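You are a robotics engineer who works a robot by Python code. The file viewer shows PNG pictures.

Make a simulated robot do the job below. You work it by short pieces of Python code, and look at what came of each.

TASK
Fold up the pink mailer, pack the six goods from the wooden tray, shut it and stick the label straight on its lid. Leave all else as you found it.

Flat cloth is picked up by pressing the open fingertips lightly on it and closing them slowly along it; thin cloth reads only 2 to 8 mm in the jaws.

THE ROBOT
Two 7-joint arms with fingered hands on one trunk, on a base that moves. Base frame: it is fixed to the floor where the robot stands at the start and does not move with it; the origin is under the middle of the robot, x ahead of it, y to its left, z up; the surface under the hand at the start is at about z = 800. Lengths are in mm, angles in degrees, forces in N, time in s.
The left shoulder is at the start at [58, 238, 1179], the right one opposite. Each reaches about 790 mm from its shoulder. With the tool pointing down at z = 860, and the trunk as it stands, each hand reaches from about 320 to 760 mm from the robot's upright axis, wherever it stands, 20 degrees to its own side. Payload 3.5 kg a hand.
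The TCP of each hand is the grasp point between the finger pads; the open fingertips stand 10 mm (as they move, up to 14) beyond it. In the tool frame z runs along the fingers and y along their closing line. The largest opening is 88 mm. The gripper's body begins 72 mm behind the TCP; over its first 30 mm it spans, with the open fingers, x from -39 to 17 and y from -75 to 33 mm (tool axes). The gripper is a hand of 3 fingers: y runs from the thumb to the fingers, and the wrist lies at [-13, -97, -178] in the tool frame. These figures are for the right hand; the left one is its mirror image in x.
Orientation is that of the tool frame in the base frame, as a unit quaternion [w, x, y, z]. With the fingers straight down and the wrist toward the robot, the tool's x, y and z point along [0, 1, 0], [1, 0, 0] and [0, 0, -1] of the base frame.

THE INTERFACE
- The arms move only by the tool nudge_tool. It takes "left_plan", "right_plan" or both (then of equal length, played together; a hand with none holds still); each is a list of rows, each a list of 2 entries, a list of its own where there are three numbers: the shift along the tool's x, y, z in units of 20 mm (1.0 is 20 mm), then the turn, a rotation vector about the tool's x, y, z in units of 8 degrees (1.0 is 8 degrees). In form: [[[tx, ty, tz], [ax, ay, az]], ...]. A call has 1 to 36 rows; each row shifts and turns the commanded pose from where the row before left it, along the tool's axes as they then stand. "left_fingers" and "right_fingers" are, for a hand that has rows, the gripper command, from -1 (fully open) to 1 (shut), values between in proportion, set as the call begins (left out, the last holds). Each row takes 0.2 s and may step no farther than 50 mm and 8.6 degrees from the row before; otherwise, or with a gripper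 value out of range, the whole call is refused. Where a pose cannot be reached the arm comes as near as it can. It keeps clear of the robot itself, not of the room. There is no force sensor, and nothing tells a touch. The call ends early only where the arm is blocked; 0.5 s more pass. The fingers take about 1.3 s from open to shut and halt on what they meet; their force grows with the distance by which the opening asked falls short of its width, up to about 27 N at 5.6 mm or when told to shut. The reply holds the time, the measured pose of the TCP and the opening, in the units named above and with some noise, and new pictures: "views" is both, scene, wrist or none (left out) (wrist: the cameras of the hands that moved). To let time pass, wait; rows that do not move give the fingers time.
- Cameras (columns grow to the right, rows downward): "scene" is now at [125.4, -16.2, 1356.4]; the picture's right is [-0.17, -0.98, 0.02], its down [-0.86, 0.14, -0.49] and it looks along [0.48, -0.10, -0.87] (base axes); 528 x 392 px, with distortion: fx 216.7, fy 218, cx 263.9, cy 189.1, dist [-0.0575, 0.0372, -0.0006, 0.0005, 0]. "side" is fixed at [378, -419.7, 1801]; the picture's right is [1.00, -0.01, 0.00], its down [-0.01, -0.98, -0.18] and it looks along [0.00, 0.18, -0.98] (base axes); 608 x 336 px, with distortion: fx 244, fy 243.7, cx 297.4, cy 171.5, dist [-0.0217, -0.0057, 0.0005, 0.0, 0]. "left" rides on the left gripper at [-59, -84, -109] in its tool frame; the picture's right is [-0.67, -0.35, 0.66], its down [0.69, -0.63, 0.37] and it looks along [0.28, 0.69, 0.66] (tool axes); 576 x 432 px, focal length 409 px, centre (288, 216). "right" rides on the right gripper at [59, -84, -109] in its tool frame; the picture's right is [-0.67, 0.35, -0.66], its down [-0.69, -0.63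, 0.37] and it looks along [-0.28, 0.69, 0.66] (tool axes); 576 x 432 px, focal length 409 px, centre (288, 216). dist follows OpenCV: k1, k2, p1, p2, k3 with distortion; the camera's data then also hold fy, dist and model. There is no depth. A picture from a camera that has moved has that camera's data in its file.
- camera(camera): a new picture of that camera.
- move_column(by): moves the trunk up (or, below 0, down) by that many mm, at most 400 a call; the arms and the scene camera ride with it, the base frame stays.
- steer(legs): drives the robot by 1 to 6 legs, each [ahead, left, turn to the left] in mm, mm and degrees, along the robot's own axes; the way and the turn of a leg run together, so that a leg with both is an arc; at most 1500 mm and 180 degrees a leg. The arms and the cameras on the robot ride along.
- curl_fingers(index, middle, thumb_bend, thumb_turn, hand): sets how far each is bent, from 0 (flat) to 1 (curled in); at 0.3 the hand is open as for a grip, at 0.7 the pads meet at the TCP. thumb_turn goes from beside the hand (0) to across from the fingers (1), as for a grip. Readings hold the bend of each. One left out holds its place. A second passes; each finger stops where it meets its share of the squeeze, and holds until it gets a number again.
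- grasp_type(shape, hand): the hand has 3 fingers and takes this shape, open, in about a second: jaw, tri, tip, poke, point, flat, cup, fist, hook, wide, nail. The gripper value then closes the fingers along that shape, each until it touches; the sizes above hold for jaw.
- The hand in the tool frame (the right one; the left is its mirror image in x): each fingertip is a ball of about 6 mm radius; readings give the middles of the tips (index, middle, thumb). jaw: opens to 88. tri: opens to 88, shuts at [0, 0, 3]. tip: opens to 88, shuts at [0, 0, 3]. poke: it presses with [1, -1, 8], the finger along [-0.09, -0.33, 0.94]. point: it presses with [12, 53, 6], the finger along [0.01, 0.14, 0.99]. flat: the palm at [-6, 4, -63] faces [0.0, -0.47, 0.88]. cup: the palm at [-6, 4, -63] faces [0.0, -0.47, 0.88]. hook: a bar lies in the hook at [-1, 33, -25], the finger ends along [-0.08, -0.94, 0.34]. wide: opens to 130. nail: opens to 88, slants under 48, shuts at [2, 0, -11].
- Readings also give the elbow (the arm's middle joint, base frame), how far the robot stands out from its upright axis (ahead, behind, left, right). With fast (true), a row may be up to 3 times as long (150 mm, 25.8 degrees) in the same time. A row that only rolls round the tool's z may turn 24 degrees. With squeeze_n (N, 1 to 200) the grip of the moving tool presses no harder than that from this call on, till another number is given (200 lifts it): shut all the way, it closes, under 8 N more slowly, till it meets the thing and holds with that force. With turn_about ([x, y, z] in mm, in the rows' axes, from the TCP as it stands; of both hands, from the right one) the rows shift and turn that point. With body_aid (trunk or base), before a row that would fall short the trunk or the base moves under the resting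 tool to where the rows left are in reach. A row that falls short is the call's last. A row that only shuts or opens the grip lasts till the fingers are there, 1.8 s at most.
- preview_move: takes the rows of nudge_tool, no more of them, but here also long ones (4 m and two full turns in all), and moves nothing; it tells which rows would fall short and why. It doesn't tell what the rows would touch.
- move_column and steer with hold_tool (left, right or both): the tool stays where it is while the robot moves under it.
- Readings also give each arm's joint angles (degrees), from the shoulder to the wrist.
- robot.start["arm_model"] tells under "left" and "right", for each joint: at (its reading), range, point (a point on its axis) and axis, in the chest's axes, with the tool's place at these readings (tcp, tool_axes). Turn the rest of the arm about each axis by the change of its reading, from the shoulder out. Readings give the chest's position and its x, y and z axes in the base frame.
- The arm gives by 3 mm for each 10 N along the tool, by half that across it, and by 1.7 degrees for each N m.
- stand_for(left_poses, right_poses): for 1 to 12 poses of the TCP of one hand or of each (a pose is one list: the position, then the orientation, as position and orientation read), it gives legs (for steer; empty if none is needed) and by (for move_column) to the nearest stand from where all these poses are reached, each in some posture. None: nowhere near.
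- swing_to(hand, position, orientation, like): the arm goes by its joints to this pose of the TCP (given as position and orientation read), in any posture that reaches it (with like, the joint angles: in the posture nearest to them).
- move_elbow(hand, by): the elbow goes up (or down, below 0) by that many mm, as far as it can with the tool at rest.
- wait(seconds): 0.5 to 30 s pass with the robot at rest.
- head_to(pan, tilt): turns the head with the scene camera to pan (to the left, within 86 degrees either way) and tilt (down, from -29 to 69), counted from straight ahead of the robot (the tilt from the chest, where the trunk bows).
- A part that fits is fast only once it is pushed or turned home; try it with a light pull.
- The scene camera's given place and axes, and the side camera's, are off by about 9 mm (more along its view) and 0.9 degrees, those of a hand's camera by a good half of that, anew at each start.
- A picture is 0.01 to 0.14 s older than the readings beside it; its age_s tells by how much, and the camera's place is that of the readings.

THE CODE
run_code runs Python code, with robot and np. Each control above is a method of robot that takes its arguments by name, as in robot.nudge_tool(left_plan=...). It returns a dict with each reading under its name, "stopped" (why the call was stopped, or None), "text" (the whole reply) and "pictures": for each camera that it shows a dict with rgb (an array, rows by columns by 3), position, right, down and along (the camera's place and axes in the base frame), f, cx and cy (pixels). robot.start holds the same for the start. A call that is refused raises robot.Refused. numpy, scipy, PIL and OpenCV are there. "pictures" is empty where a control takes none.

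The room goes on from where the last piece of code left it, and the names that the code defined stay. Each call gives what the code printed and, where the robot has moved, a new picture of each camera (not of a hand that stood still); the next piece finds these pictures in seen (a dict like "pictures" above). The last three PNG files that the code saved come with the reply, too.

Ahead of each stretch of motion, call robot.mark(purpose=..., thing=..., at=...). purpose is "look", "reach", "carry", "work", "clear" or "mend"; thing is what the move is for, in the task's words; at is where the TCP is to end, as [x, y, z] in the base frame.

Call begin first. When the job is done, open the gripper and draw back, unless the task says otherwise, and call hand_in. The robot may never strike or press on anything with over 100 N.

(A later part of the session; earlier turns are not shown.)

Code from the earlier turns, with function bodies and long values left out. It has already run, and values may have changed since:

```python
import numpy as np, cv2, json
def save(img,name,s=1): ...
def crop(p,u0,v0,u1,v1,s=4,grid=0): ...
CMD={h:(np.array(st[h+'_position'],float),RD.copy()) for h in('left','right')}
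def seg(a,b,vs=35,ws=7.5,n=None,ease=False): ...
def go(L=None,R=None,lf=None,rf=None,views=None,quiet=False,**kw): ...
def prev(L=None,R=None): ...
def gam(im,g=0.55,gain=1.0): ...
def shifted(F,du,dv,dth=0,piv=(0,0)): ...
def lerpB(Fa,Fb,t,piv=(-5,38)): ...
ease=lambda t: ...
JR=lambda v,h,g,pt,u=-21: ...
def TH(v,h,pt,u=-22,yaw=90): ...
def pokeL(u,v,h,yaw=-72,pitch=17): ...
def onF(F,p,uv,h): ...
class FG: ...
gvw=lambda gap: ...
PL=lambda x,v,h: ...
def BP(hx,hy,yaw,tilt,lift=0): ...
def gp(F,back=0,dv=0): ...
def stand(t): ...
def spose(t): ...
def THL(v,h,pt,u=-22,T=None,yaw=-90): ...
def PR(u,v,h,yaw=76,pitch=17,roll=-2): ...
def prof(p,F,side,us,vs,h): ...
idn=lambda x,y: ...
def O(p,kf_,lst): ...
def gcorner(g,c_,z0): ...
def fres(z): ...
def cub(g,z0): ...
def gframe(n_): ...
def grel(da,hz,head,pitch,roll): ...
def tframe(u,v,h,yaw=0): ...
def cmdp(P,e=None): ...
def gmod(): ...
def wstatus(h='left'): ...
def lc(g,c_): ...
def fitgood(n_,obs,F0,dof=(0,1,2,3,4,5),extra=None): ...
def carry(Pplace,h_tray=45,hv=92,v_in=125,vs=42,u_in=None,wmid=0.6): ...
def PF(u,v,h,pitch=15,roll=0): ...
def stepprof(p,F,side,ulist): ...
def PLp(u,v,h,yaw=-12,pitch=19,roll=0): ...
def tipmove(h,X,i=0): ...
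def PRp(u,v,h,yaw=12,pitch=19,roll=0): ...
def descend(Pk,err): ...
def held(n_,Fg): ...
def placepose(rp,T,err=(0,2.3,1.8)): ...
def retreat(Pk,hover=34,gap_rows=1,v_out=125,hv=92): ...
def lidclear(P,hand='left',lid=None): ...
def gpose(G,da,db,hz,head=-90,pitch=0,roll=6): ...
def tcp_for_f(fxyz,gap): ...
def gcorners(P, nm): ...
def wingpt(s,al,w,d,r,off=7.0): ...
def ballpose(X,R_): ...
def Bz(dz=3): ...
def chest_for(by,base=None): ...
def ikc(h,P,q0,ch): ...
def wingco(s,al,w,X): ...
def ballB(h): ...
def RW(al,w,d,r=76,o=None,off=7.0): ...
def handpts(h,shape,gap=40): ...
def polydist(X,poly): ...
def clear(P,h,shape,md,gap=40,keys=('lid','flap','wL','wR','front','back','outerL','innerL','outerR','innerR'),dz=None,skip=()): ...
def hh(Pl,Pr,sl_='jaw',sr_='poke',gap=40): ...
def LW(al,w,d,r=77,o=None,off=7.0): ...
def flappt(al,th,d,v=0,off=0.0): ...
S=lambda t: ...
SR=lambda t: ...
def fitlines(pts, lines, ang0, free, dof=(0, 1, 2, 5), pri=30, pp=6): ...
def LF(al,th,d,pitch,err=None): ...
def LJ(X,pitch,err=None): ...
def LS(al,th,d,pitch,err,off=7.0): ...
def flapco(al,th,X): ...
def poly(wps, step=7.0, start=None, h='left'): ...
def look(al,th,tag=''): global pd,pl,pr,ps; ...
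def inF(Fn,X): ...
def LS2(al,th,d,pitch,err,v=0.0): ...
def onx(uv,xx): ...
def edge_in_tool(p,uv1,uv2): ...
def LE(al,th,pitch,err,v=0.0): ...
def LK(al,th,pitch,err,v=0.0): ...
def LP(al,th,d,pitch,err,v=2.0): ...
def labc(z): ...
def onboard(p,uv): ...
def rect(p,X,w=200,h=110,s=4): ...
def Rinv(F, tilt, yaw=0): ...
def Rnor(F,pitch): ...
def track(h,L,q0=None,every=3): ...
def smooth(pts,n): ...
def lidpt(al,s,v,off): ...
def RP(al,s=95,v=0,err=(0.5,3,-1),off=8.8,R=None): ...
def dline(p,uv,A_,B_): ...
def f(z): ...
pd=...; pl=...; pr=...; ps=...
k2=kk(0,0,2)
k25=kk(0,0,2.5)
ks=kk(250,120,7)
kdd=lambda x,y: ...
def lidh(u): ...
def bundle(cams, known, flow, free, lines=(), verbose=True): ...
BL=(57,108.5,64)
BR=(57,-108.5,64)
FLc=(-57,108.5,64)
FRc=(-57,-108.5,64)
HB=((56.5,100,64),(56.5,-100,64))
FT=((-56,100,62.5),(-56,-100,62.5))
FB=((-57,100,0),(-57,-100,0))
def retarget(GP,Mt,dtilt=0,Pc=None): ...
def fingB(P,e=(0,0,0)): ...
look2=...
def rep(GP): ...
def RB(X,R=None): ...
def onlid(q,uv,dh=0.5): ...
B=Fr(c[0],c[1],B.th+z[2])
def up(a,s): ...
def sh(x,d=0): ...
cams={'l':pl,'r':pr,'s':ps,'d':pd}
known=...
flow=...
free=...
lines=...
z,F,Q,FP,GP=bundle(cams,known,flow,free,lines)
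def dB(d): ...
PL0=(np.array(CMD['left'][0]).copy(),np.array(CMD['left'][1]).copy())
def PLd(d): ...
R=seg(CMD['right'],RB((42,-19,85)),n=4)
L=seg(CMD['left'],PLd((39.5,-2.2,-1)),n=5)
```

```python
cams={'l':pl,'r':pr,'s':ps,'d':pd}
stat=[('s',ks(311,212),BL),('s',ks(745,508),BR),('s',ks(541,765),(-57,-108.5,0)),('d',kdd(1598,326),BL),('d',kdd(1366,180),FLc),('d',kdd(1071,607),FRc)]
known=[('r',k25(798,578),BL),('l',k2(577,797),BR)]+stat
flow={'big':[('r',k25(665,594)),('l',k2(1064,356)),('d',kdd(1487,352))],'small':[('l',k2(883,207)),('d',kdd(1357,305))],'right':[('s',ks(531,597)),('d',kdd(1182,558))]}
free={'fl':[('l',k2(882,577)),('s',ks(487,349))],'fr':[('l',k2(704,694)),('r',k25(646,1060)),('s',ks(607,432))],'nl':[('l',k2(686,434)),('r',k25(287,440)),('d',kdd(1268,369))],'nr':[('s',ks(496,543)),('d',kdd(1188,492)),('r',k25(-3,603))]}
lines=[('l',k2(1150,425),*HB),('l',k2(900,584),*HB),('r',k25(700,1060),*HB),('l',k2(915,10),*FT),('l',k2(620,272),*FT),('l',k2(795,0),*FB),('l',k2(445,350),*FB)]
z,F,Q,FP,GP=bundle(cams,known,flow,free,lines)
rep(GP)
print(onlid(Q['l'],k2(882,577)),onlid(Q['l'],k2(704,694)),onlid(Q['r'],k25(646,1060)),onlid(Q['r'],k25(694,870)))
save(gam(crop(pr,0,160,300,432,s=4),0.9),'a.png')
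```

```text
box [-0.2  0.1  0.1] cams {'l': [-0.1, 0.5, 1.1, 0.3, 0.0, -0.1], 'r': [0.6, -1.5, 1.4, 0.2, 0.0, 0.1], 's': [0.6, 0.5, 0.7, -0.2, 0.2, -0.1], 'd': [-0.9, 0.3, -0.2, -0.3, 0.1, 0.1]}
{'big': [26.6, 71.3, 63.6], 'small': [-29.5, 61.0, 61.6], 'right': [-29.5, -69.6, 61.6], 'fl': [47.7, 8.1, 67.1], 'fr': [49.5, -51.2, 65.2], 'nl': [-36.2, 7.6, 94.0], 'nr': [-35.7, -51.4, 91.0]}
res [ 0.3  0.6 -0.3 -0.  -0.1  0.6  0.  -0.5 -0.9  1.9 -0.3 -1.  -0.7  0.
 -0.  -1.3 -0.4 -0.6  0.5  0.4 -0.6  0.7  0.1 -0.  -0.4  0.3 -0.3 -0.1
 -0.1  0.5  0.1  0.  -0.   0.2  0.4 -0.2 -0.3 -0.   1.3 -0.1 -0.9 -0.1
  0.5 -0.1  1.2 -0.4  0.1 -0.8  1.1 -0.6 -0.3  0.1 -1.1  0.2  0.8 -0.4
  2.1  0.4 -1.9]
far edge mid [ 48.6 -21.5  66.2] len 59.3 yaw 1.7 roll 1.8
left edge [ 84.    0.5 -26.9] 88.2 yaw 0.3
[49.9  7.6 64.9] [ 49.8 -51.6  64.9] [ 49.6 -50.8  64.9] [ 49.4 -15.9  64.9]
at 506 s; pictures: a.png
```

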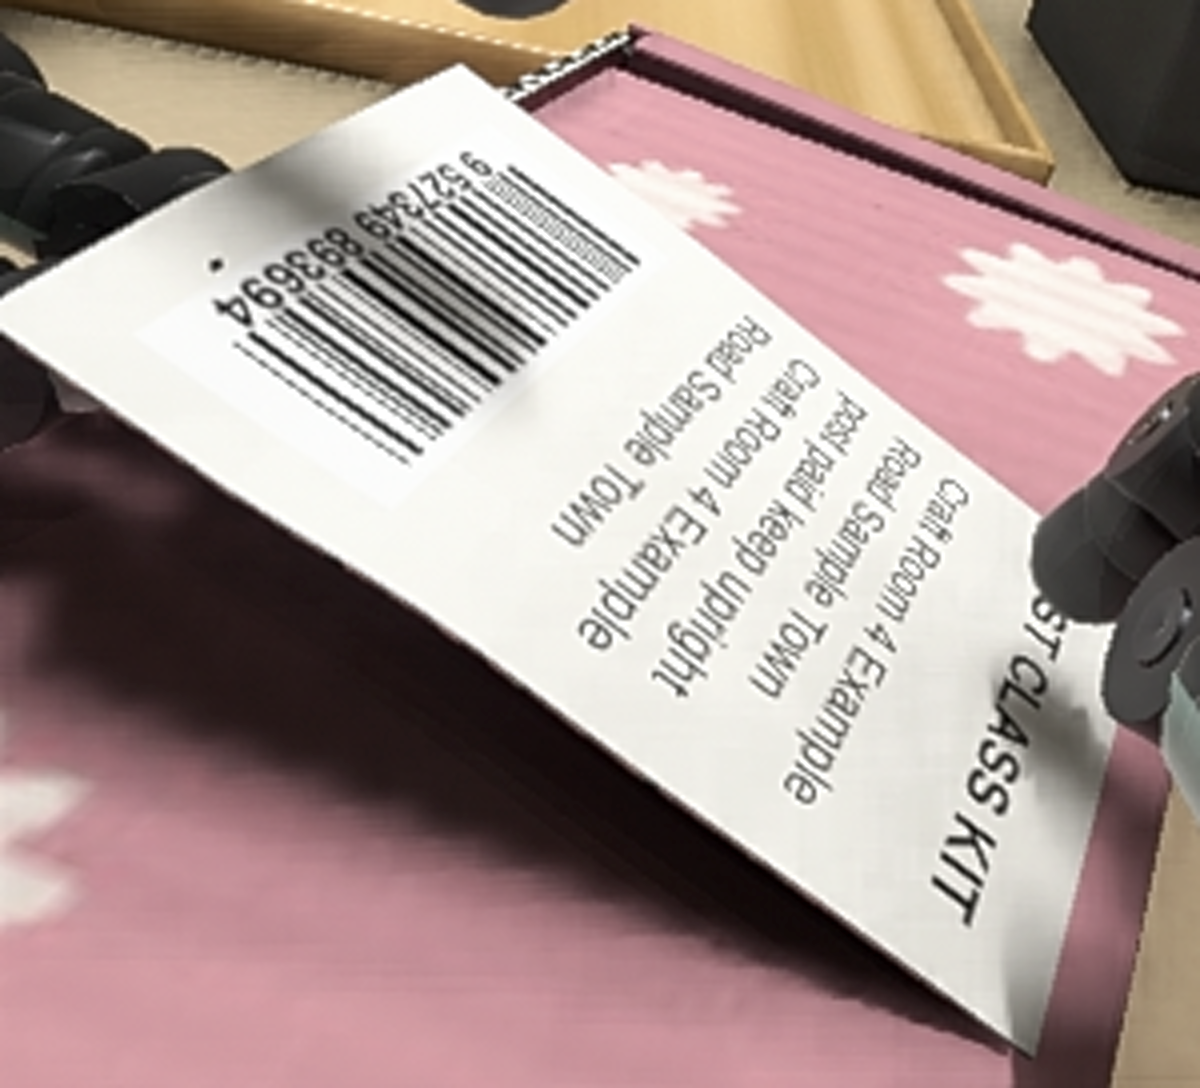

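```python
robot.mark(purpose='work',thing='label',at=list(map(float,RB((35,-22.5,66))[0])))
R=seg(CMD['right'],RB((35,-22.5,77)),n=2)+seg(RB((35,-22.5,77)),RB((35,-22.5,66)),n=3)+[RB((35,-22.5,66))]*3
go(None,R)
look2()
save(gam(crop(pr,0,120,380,432,s=3.4),0.9),'a.png')
save(crop(pl,220,180,480,400,s=4),'b.png')
```

```text
t 507.6
right B [ 36.7 -22.9  71.2] err [0.3 3.2 2.9] aerr [-0.1 -0.2  0.2] gap 0.1 bend [0.71, 0.93, 1.0, 1.0] q [47.0, 27.2, -44.0, 68.3, 130.9, -62.7, -32.0] elb [158.7, -370.1, 1007.9]
   tips(B) [[33.5, -21.2, 70.3], [61.5, -41.7, 97.7], [48.4, -38.4, 99.8]] tool [[2.2, 0.9, 2.9], [-6.9, -3.9, -40.1], [5.1, -1.2, -34.2]]
at 508 s; pictures: scene, right, side, c.png, a.png, b.png
```

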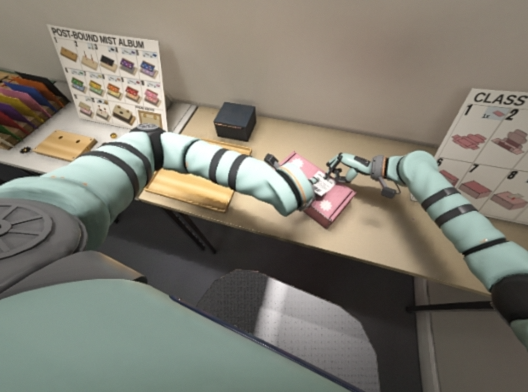

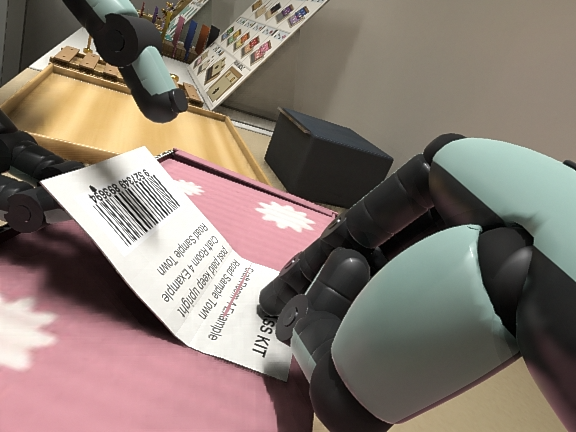

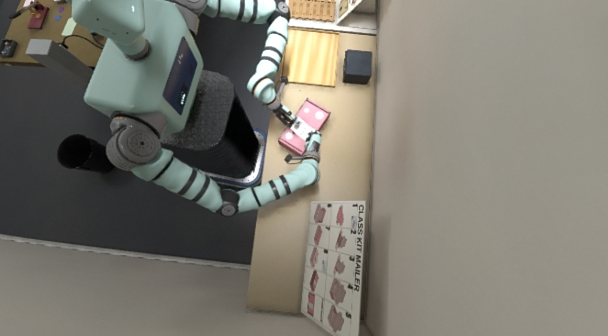

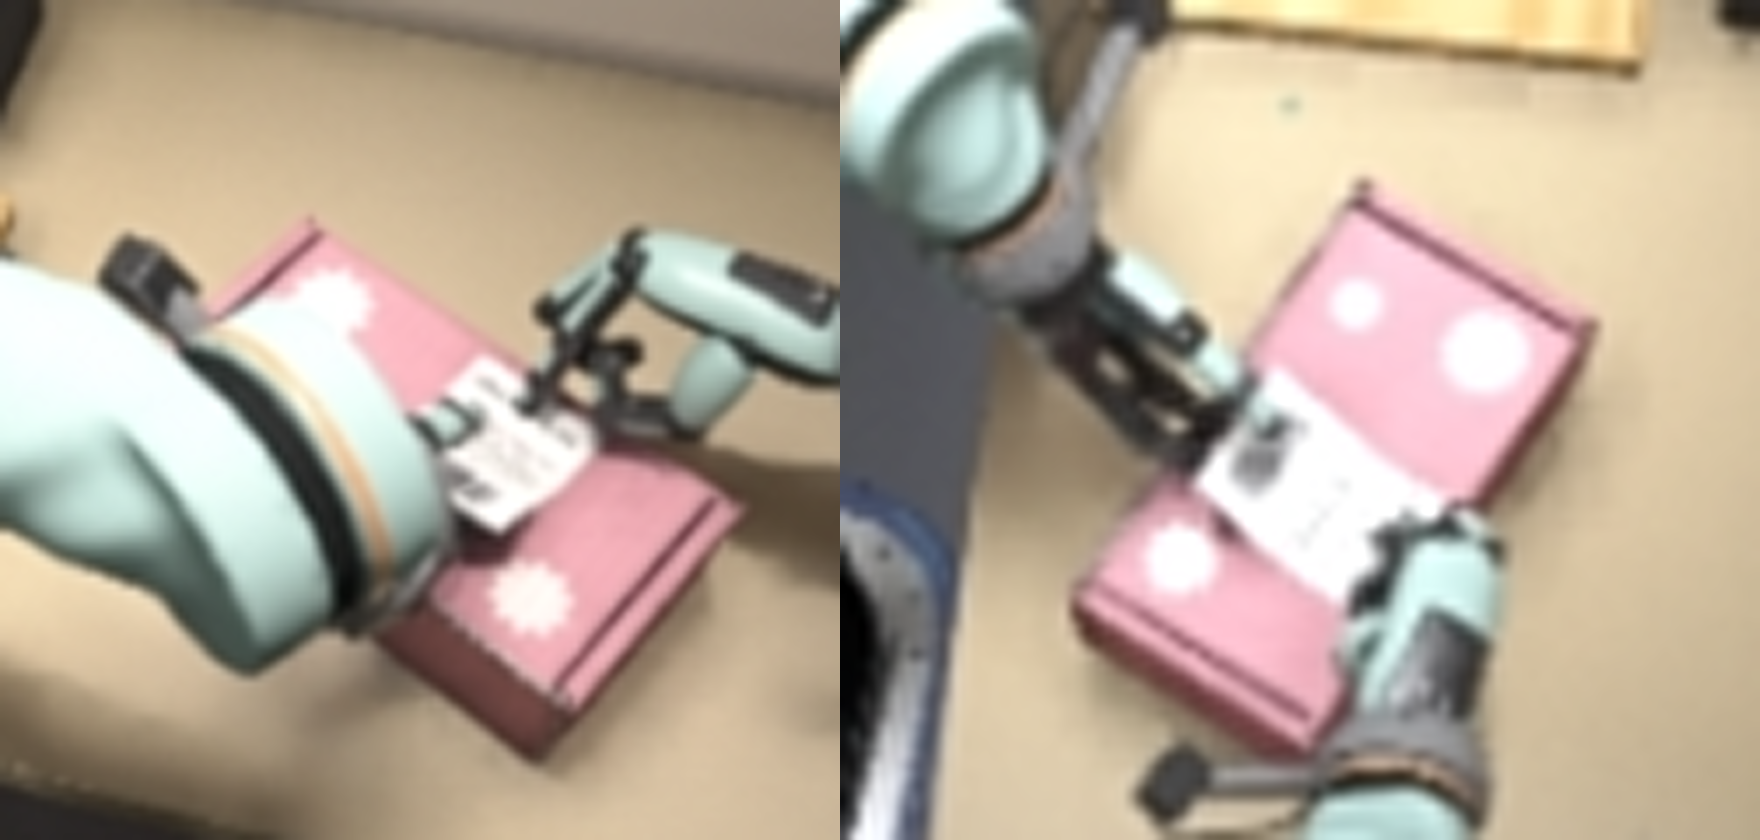

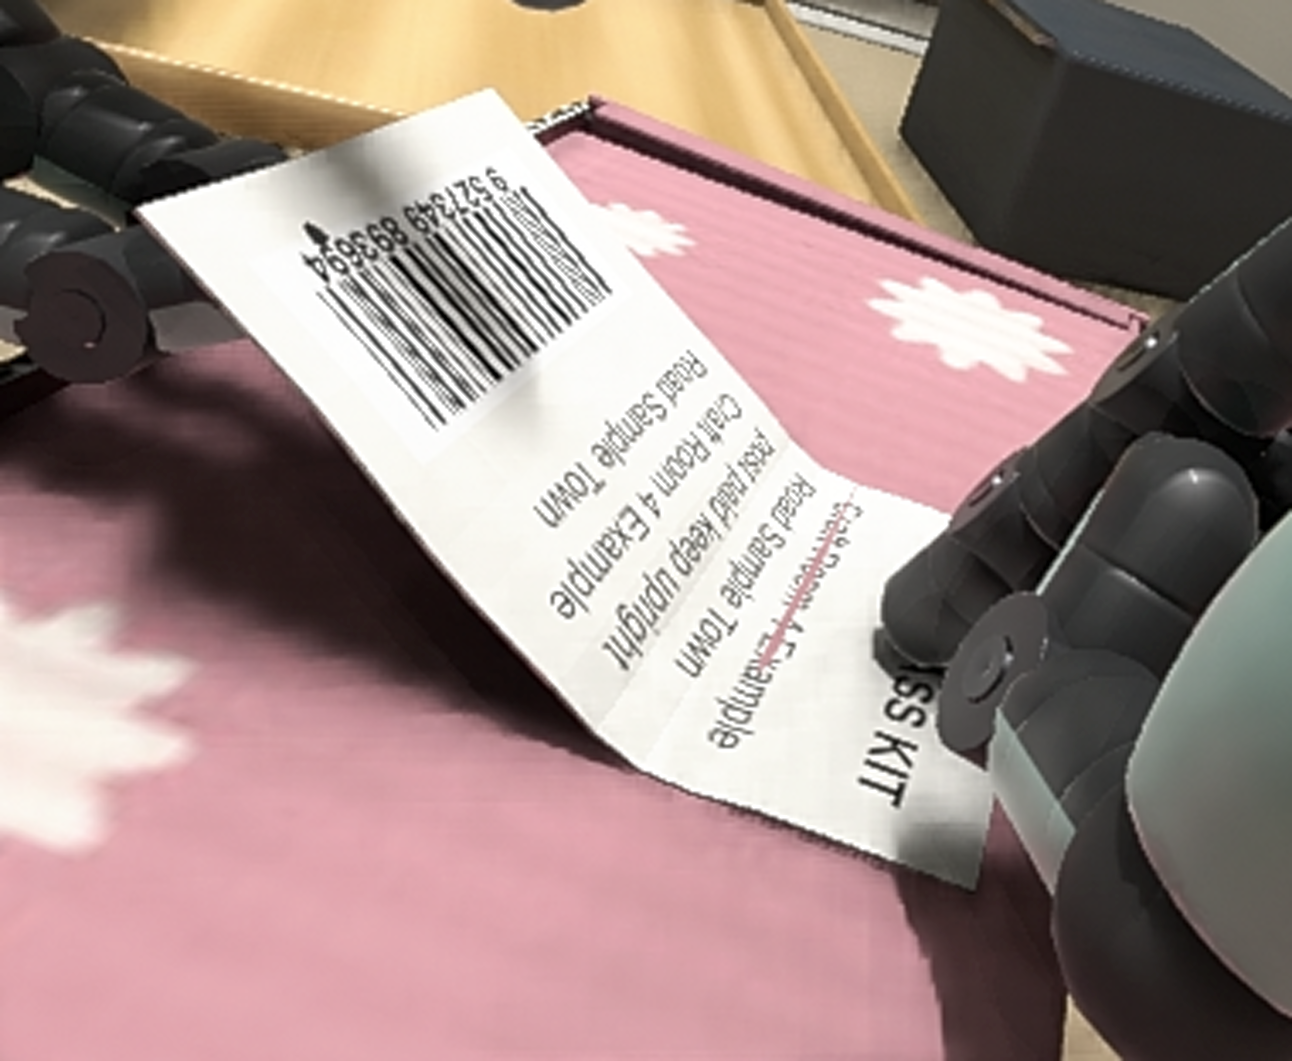

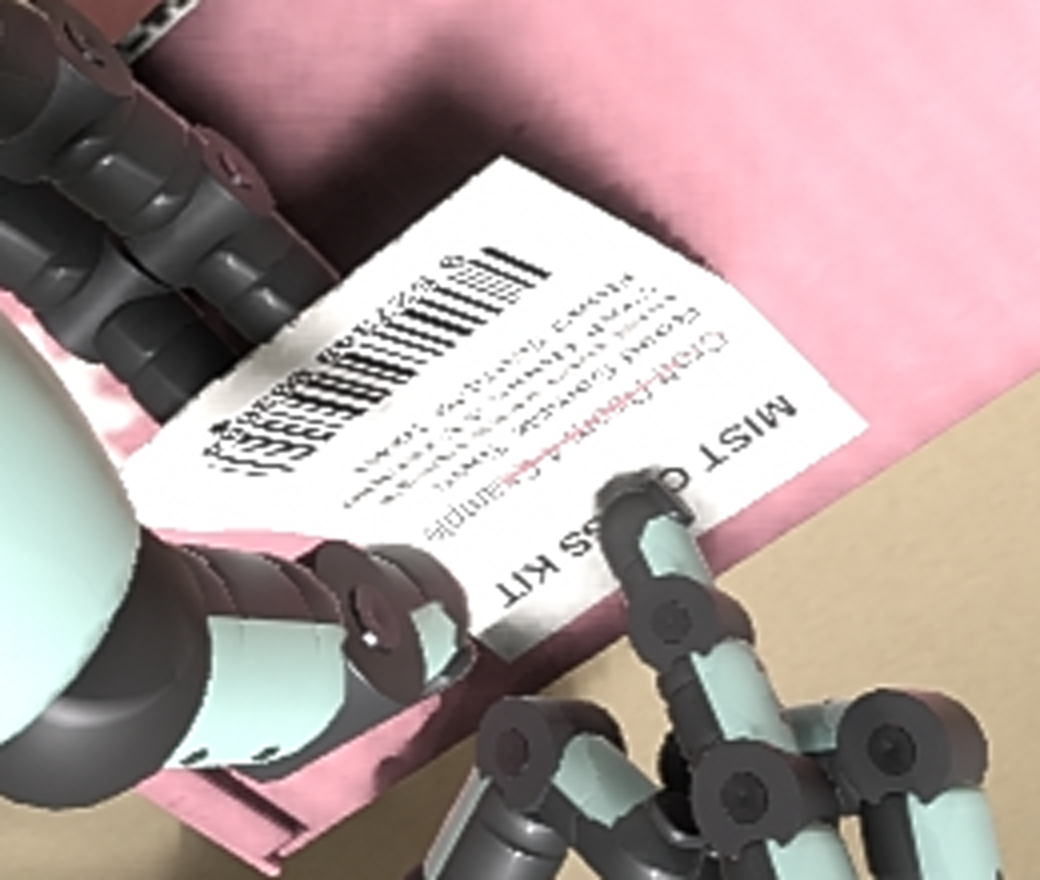

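```python
def lk():
    look2()
    save(gam(crop(pr,0,120,380,432,s=3.4),0.9),'a.png')
    save(crop(pl,220,180,480,400,s=4),'b.png')
R=seg(CMD['right'],RB((35,-22.5,74)),n=2)+[RB((33,-22.5,79))]
go(None,R)
lk()
```

```text
t 509.4
right B [ 36.1 -21.2  79.9] err [ 1.7  4.9 -1.4] aerr [-0.4 -0.2  0.4] gap 0.1 bend [0.71, 0.93, 1.0, 1.0] q [47.3, 28.4, -44.5, 71.2, 129.7, -61.6, -29.6] elb [157.0, -376.2, 1011.2]
   tips(B) [[33.2, -22.2, 77.8], [60.9, -39.8, 106.5], [48.6, -38.2, 108.2]] tool [[1.7, -2.0, 2.6], [-6.9, -3.9, -40.1], [4.5, -2.8, -34.9]]
at 509 s; pictures: scene, right, side, c.png, a.png, b.png
```

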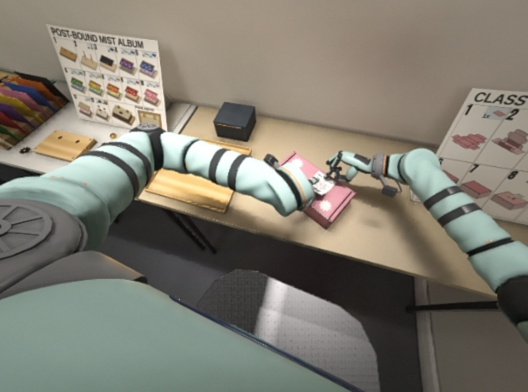

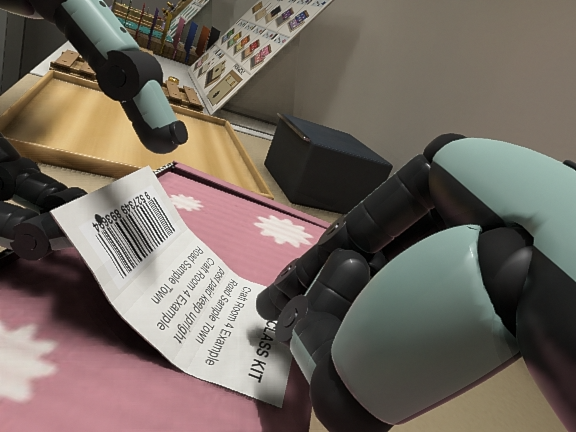

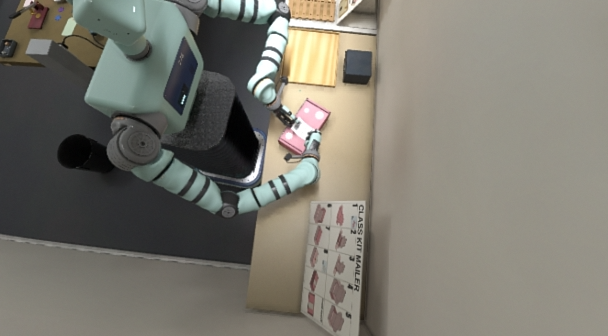

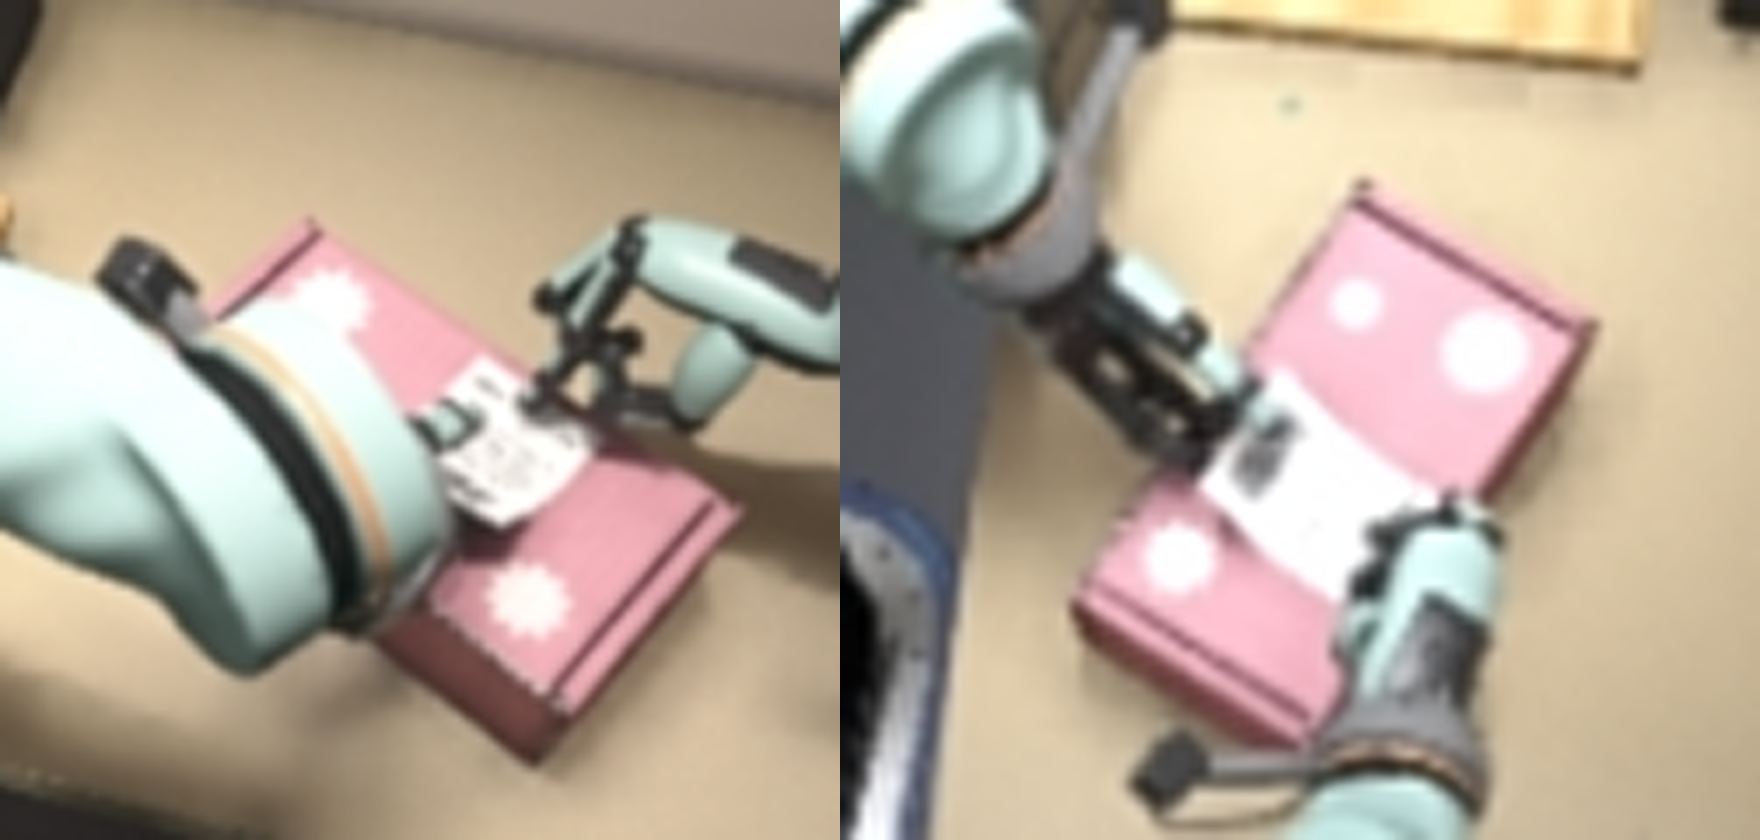

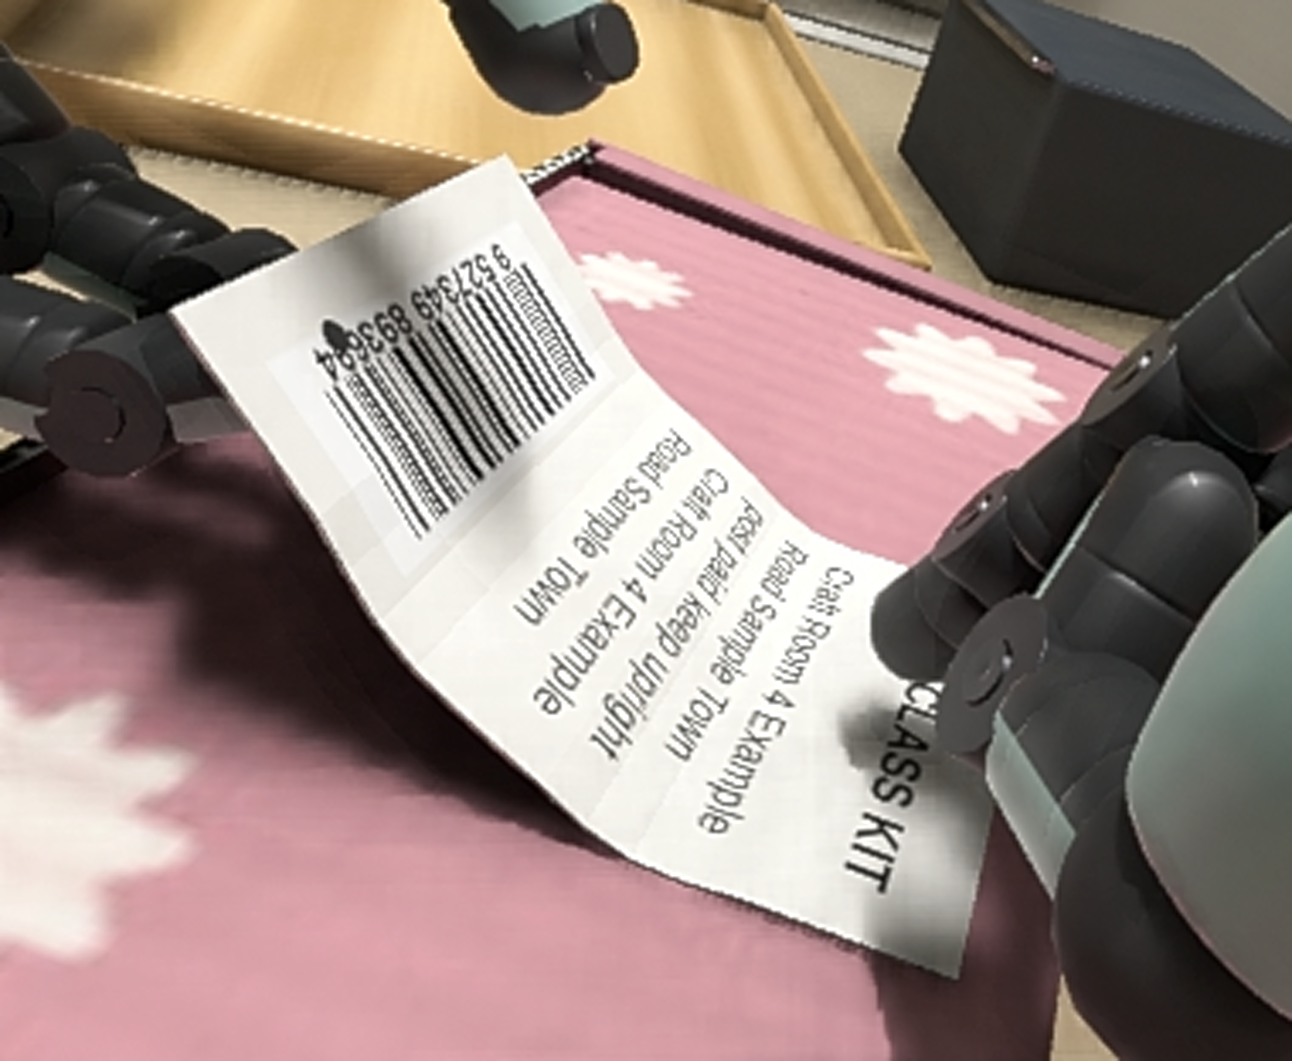

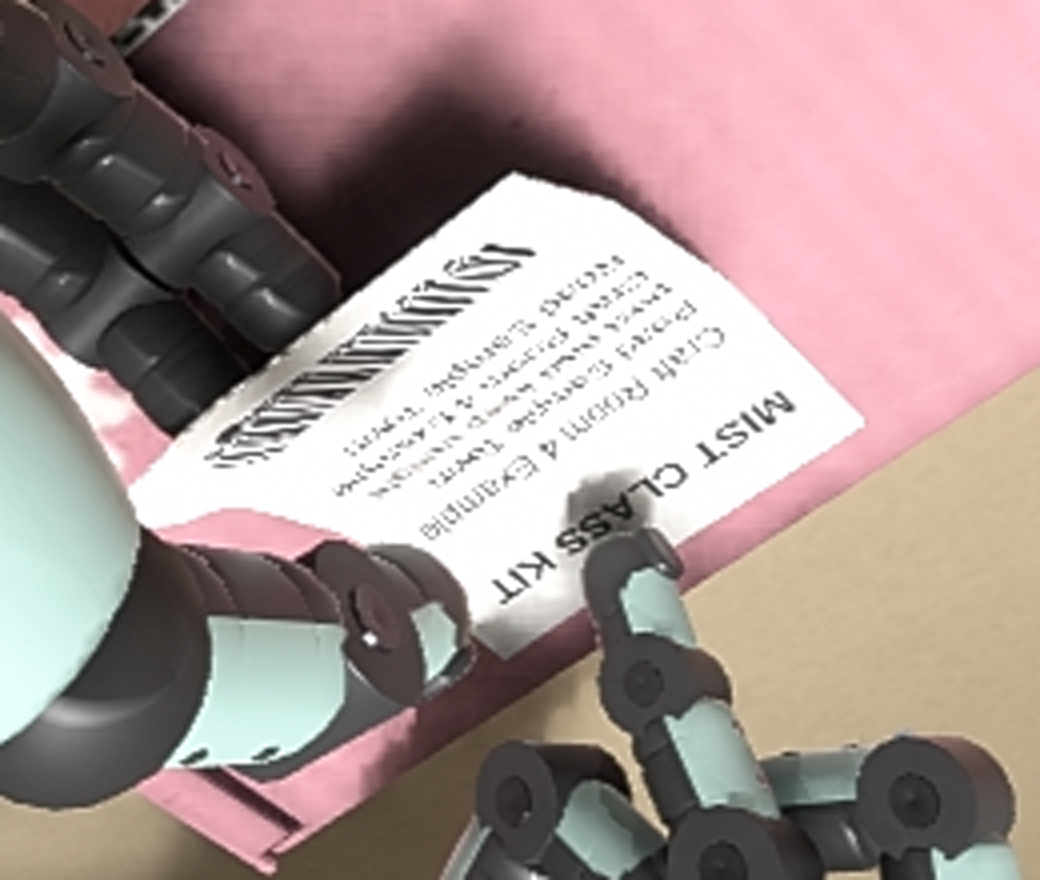

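```python
def pat(u,v,depth=6.5,hold=2,up=14):
    h=lidh(u)+6
    X=lambda hh_: RB((u+1.2,v-1.0,hh_))
    return [X(h+up-6),X(h+1),X(h-depth*0.6),X(h-depth)]+[X(h-depth)]*hold+[X(h-1),X(h+up-7)]
def hop(a,b,n=1):
    return seg(a,b,n=n+1)[:-1]
p1=pat(34,-1.5); p2=pat(34,-41.5)
R=hop(CMD['right'],p1[0],1)+p1+hop(p1[-1],p2[0],2)+p2[:-2]
robot.mark(purpose='work',thing='label',at=list(map(float,R[-1][0])))
go(None,R)
lk()
```

```text
t 513.3
right B [ 36.  -42.6  70.1] err [-0.7  3.5  4.5] aerr [-0.1 -0.2  0.2] gap 0.1 bend [0.71, 0.93, 1.0, 1.0] q [44.4, 29.5, -42.5, 71.7, 130.6, -63.8, -31.2] elb [141.5, -381.5, 1003.5]
   tips(B) [[33.1, -43.6, 68.0], [60.8, -61.4, 96.6], [48.4, -59.8, 98.3]] tool [[1.7, -2.0, 2.6], [-6.9, -3.9, -40.1], [4.5, -2.8, -34.9]]
at 513 s; pictures: scene, right, side, c.png, a.png, b.png
```

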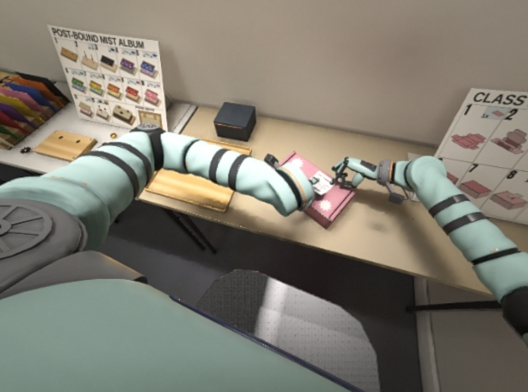

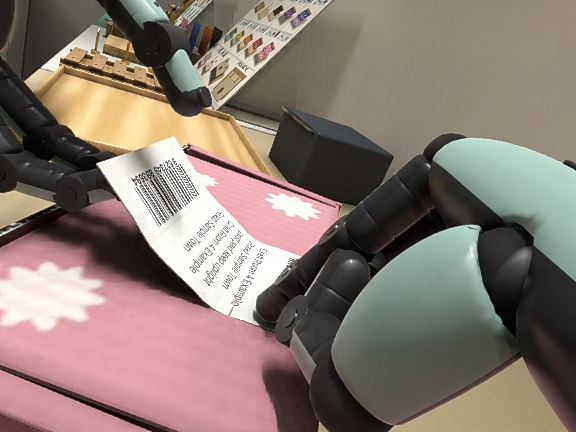

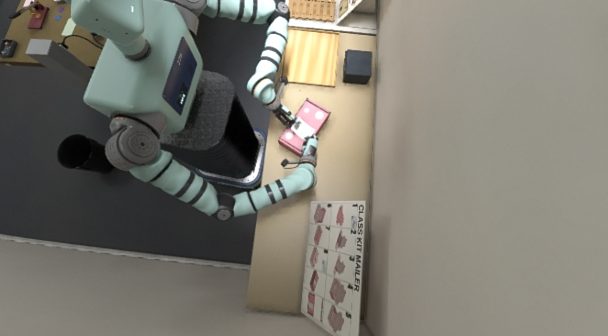

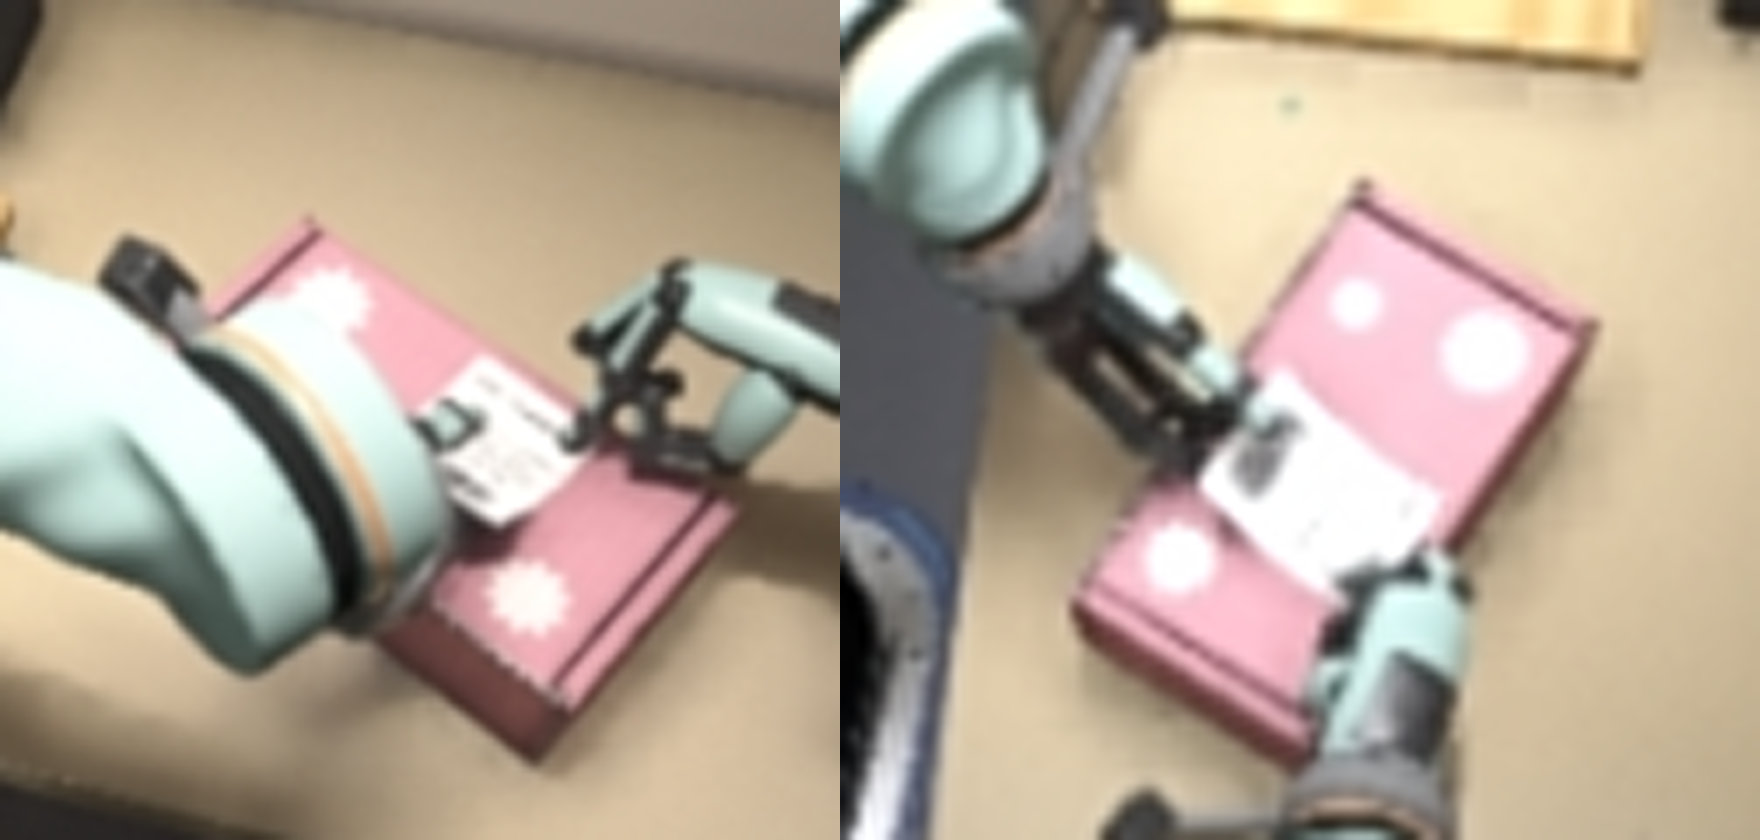

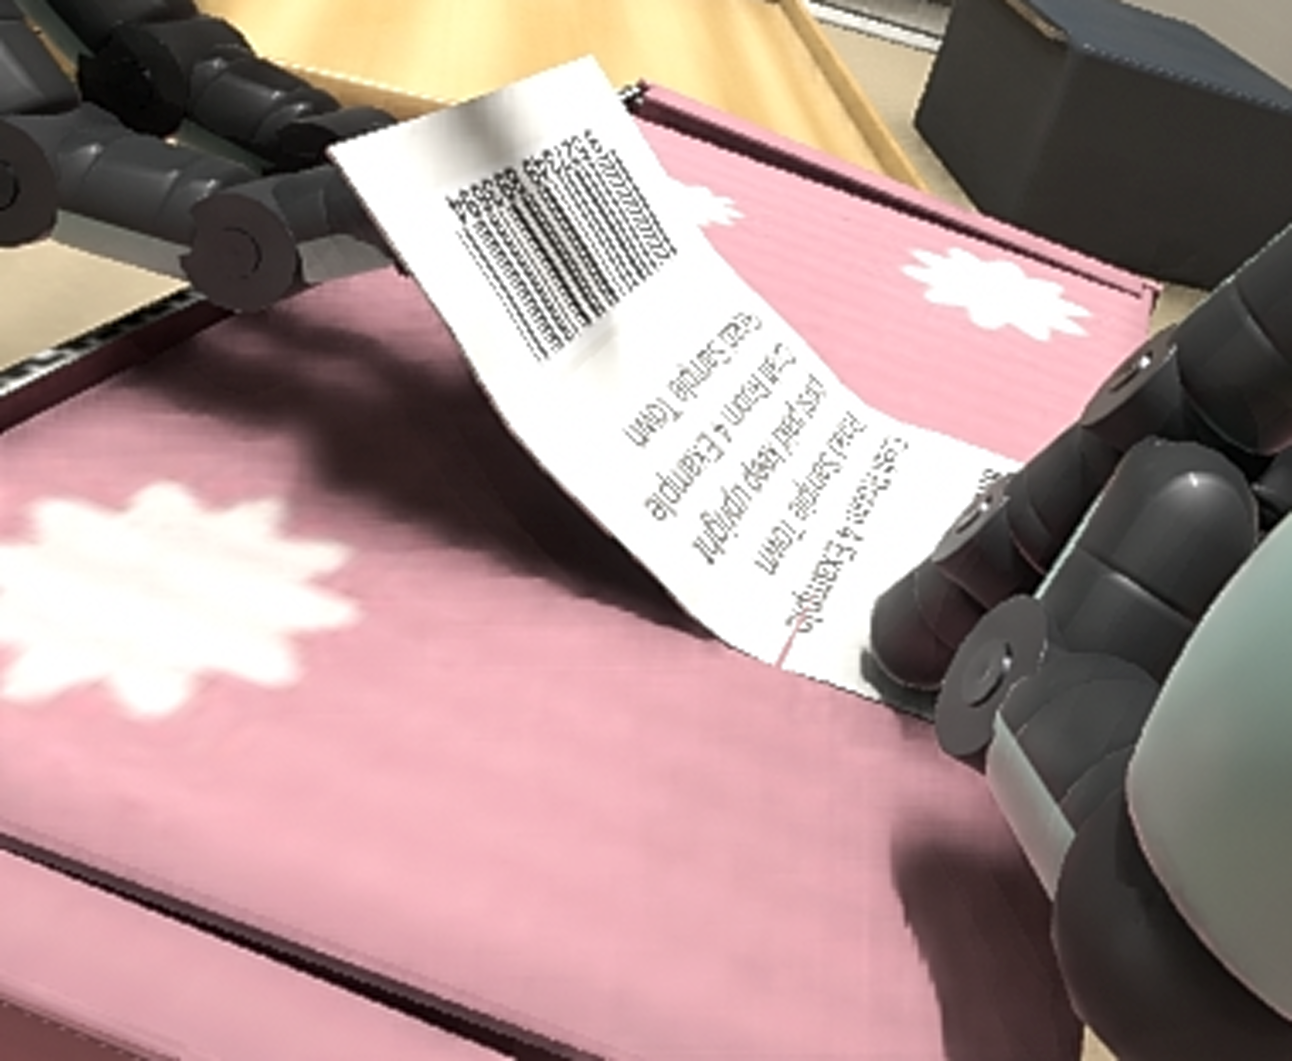

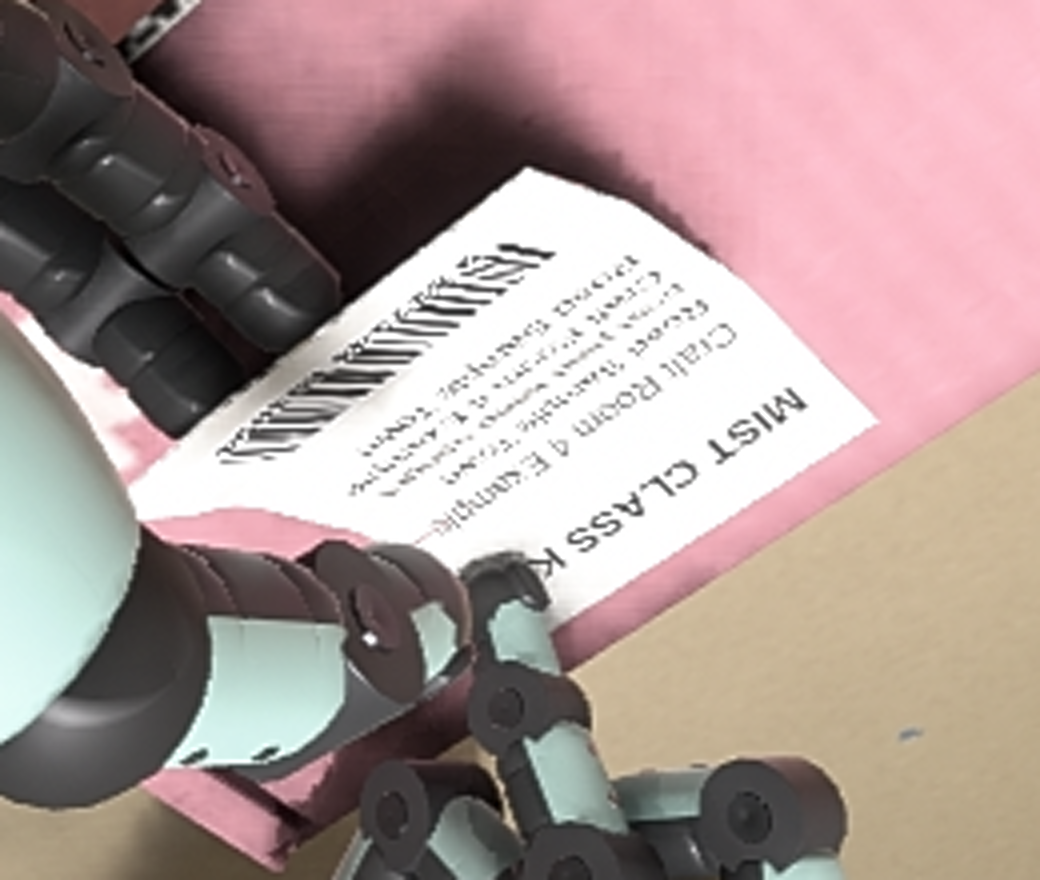

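```python
save(gam(crop(pr,40,125,200,265,s=7),0.7),'a.png')
kr=lambda x,y:((x+0.5)/3.4-0.5,120+(y+0.5)/3.4-0.5)
kl=lambda x,y:(220+(x+0.5)/4-0.5,180+(y+0.5)/4-0.5)
cams={'l':pl,'r':pr,'s':ps,'d':pd}
known=[('r',kr(1160,287),BL),('l',kl(282,869),BR)]+stat
flow={'big':[('r',kr(996,293)),('l',k2(1064,356)),('d',kdd(1487,352))],'small':[('l',k2(883,207)),('d',kdd(1357,305))],'right':[('r',kr(152,598)),('s',ks(529,597)),('d',kdd(1180,558))]}
free={'fl':[('l',kl(878,422)),('s',ks(482,354)),('d',kdd(1441,493))],'nl':[('l',kl(529,167)),('r',kr(590,56)),('d',kdd(1276,371))],'nr':[('s',ks(499,528)),('d',kdd(1196,495)),('r',kr(328,150))]}
lines=[('l',kl(1039,372),*HB),('l',kl(700,588),*HB),('r',kr(1080,1000),*HB),('l',k2(915,10),*FT),('l',k2(620,272),*FT),('l',k2(795,0),*FB),('l',k2(445,350),*FB)]
z,F,Q,FP,GP=bundle(cams,known,flow,free,lines)
print([onlid(Q['l'],kl(*p)) for p in [(878,422),(560,622),(760,300)]],[onlid(Q['r'],kr(*p)) for p in [(740,650),(930,720),(880,412),(1015,462)]])
```

```text
box [-0.9 -0.9  0. ] cams {'l': [-0.8, 0.8, 0.7, 0.2, 0.1, -0.4], 'r': [1.3, -0.5, 1.2, -0.7, -0.3, 0.2], 's': [0.9, 0.1, 0.8, -0.1, 0.4, 0.1], 'd': [-1.5, -0.5, -0.4, -0.4, 0.1, 0.1]}
{'big': [26.8, 71.2, 63.6], 'small': [-29.4, 60.9, 61.6], 'right': [-29.6, -70.0, 61.6], 'fl': [44.1, 8.3, 68.7], 'nl': [-33.0, 9.0, 95.9], 'nr': [-32.7, -50.3, 97.8]}
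res [-0.2  0.3 -0.5 -0.1  0.1  0.8 -0.3 -0.3 -1.3  1.9 -0.4 -1.  -0.8  0.
 -0.1 -1.3 -0.1  0.1  0.3 -0.1 -0.6  0.9  0.1 -0.  -0.4  0.4  0.  -0.4
  0.3  0.3  0.2  0.9 -0.1 -0.1 -0.2 -0.5 -0.3  0.4 -0.3  0.1  0.1  0.1
  1.3 -1.   0.5 -1.3  0.8 -2.6 -0.4  0.2 -0.5  0.4  0.7 -0.5  2.3  0.7
 -1.1]
[array([48. ,  7.5, 64.8]), array([ 46.3, -43.9,  64.8]), array([21.7,  8. , 63.9])] [array([ 17.5, -48.8,  63.8]), array([ 37.6, -48.3,  64.5]), array([18.6, 10.5, 63.8]), array([38.5, 10.9, 64.5])]
at 513 s; pictures: a.png
```

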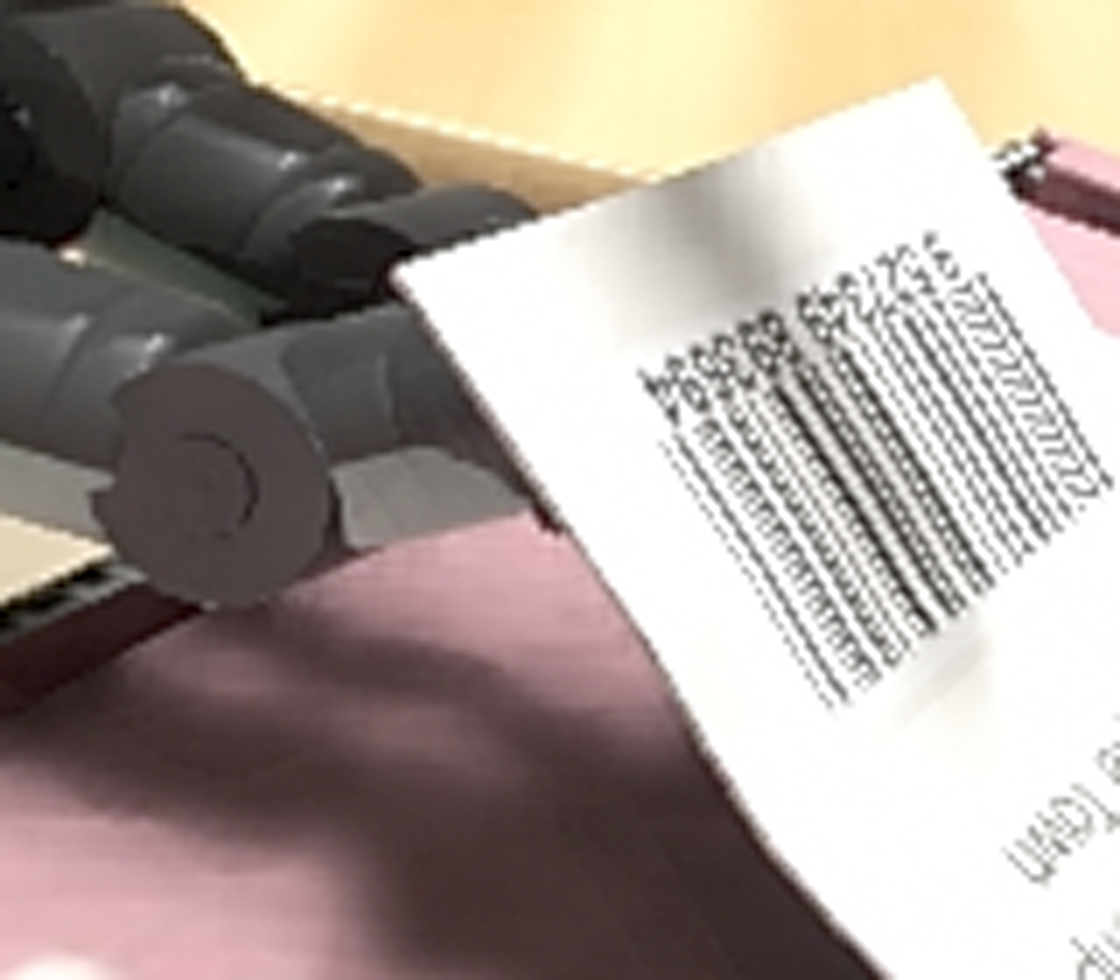

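```python
Pn=PLd((46,-2.2,-3))
print(fingB(Pn,(0.8,1.2,2)))
print(hh(Pn,RB((6,-22,66)),gap=25), hh(Pn,RB((6,-22,86)),gap=25))
print(prev(seg(CMD['left'],Pn,n=3),seg(CMD['right'],RB((6,-22,80)),n=3)))
```

```text
[[-21.0, -18.2, 97.0, 6.3], [-21.1, -32.2, 97.3, 6.3], [-32.8, -19.4, 89.8, 7.0], [-32.5, -33.4, 89.9, 7.0], [-51.7, -20.7, 85.2, 9.5], [-51.6, -34.8, 84.5, 9.5], [-90.8, -22.6, 86.4, 9.5], [-90.1, -36.6, 87.4, 9.5]]
(22, 0, 0) (15, 8, 1)
every row is in reach
left fingertips at the last pose, as now bent (base frame): [[387.0, -52.0, 882.0], [379.0, -65.0, 883.0], [396.0, -60.0, 917.0]]
right fingertips at the last pose, as now bent (base frame): [[412.0, -73.0, 879.0], [426.0, -102.0, 907.0], [416.0, -94.0, 908.0]]
{'stopped': None, 'text': 'every row is in reach\nleft fingertips at the last pose, as now bent (base frame): [[387.0, -52.0, 882.0], [379.0, -65.0, 883.0], [396.0, -60.0, 917.0]]\nright fingertips at the last pose, as now bent (base frame): [[412.0, -73.0, 879.0], [426.0, -102.0, 907.0], [416.0, -94.0, 908.0]]', 'every row is in reach': '', 'left fingertips at the last pose, as now bent (base frame)': [[387.0, -52.0, 882.0], [379.0, -65.0, 883.0], [396.0, -60.0, 917.0]], 'right fingertips at the last pose, as now bent (base frame)': [[412.0, -73.0, 879.0], [426.0, -102.0, 907.0], [416.0, -94.0, 908.0]], 'pictures': {}}
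at 513 s; pictures: scene, side
```

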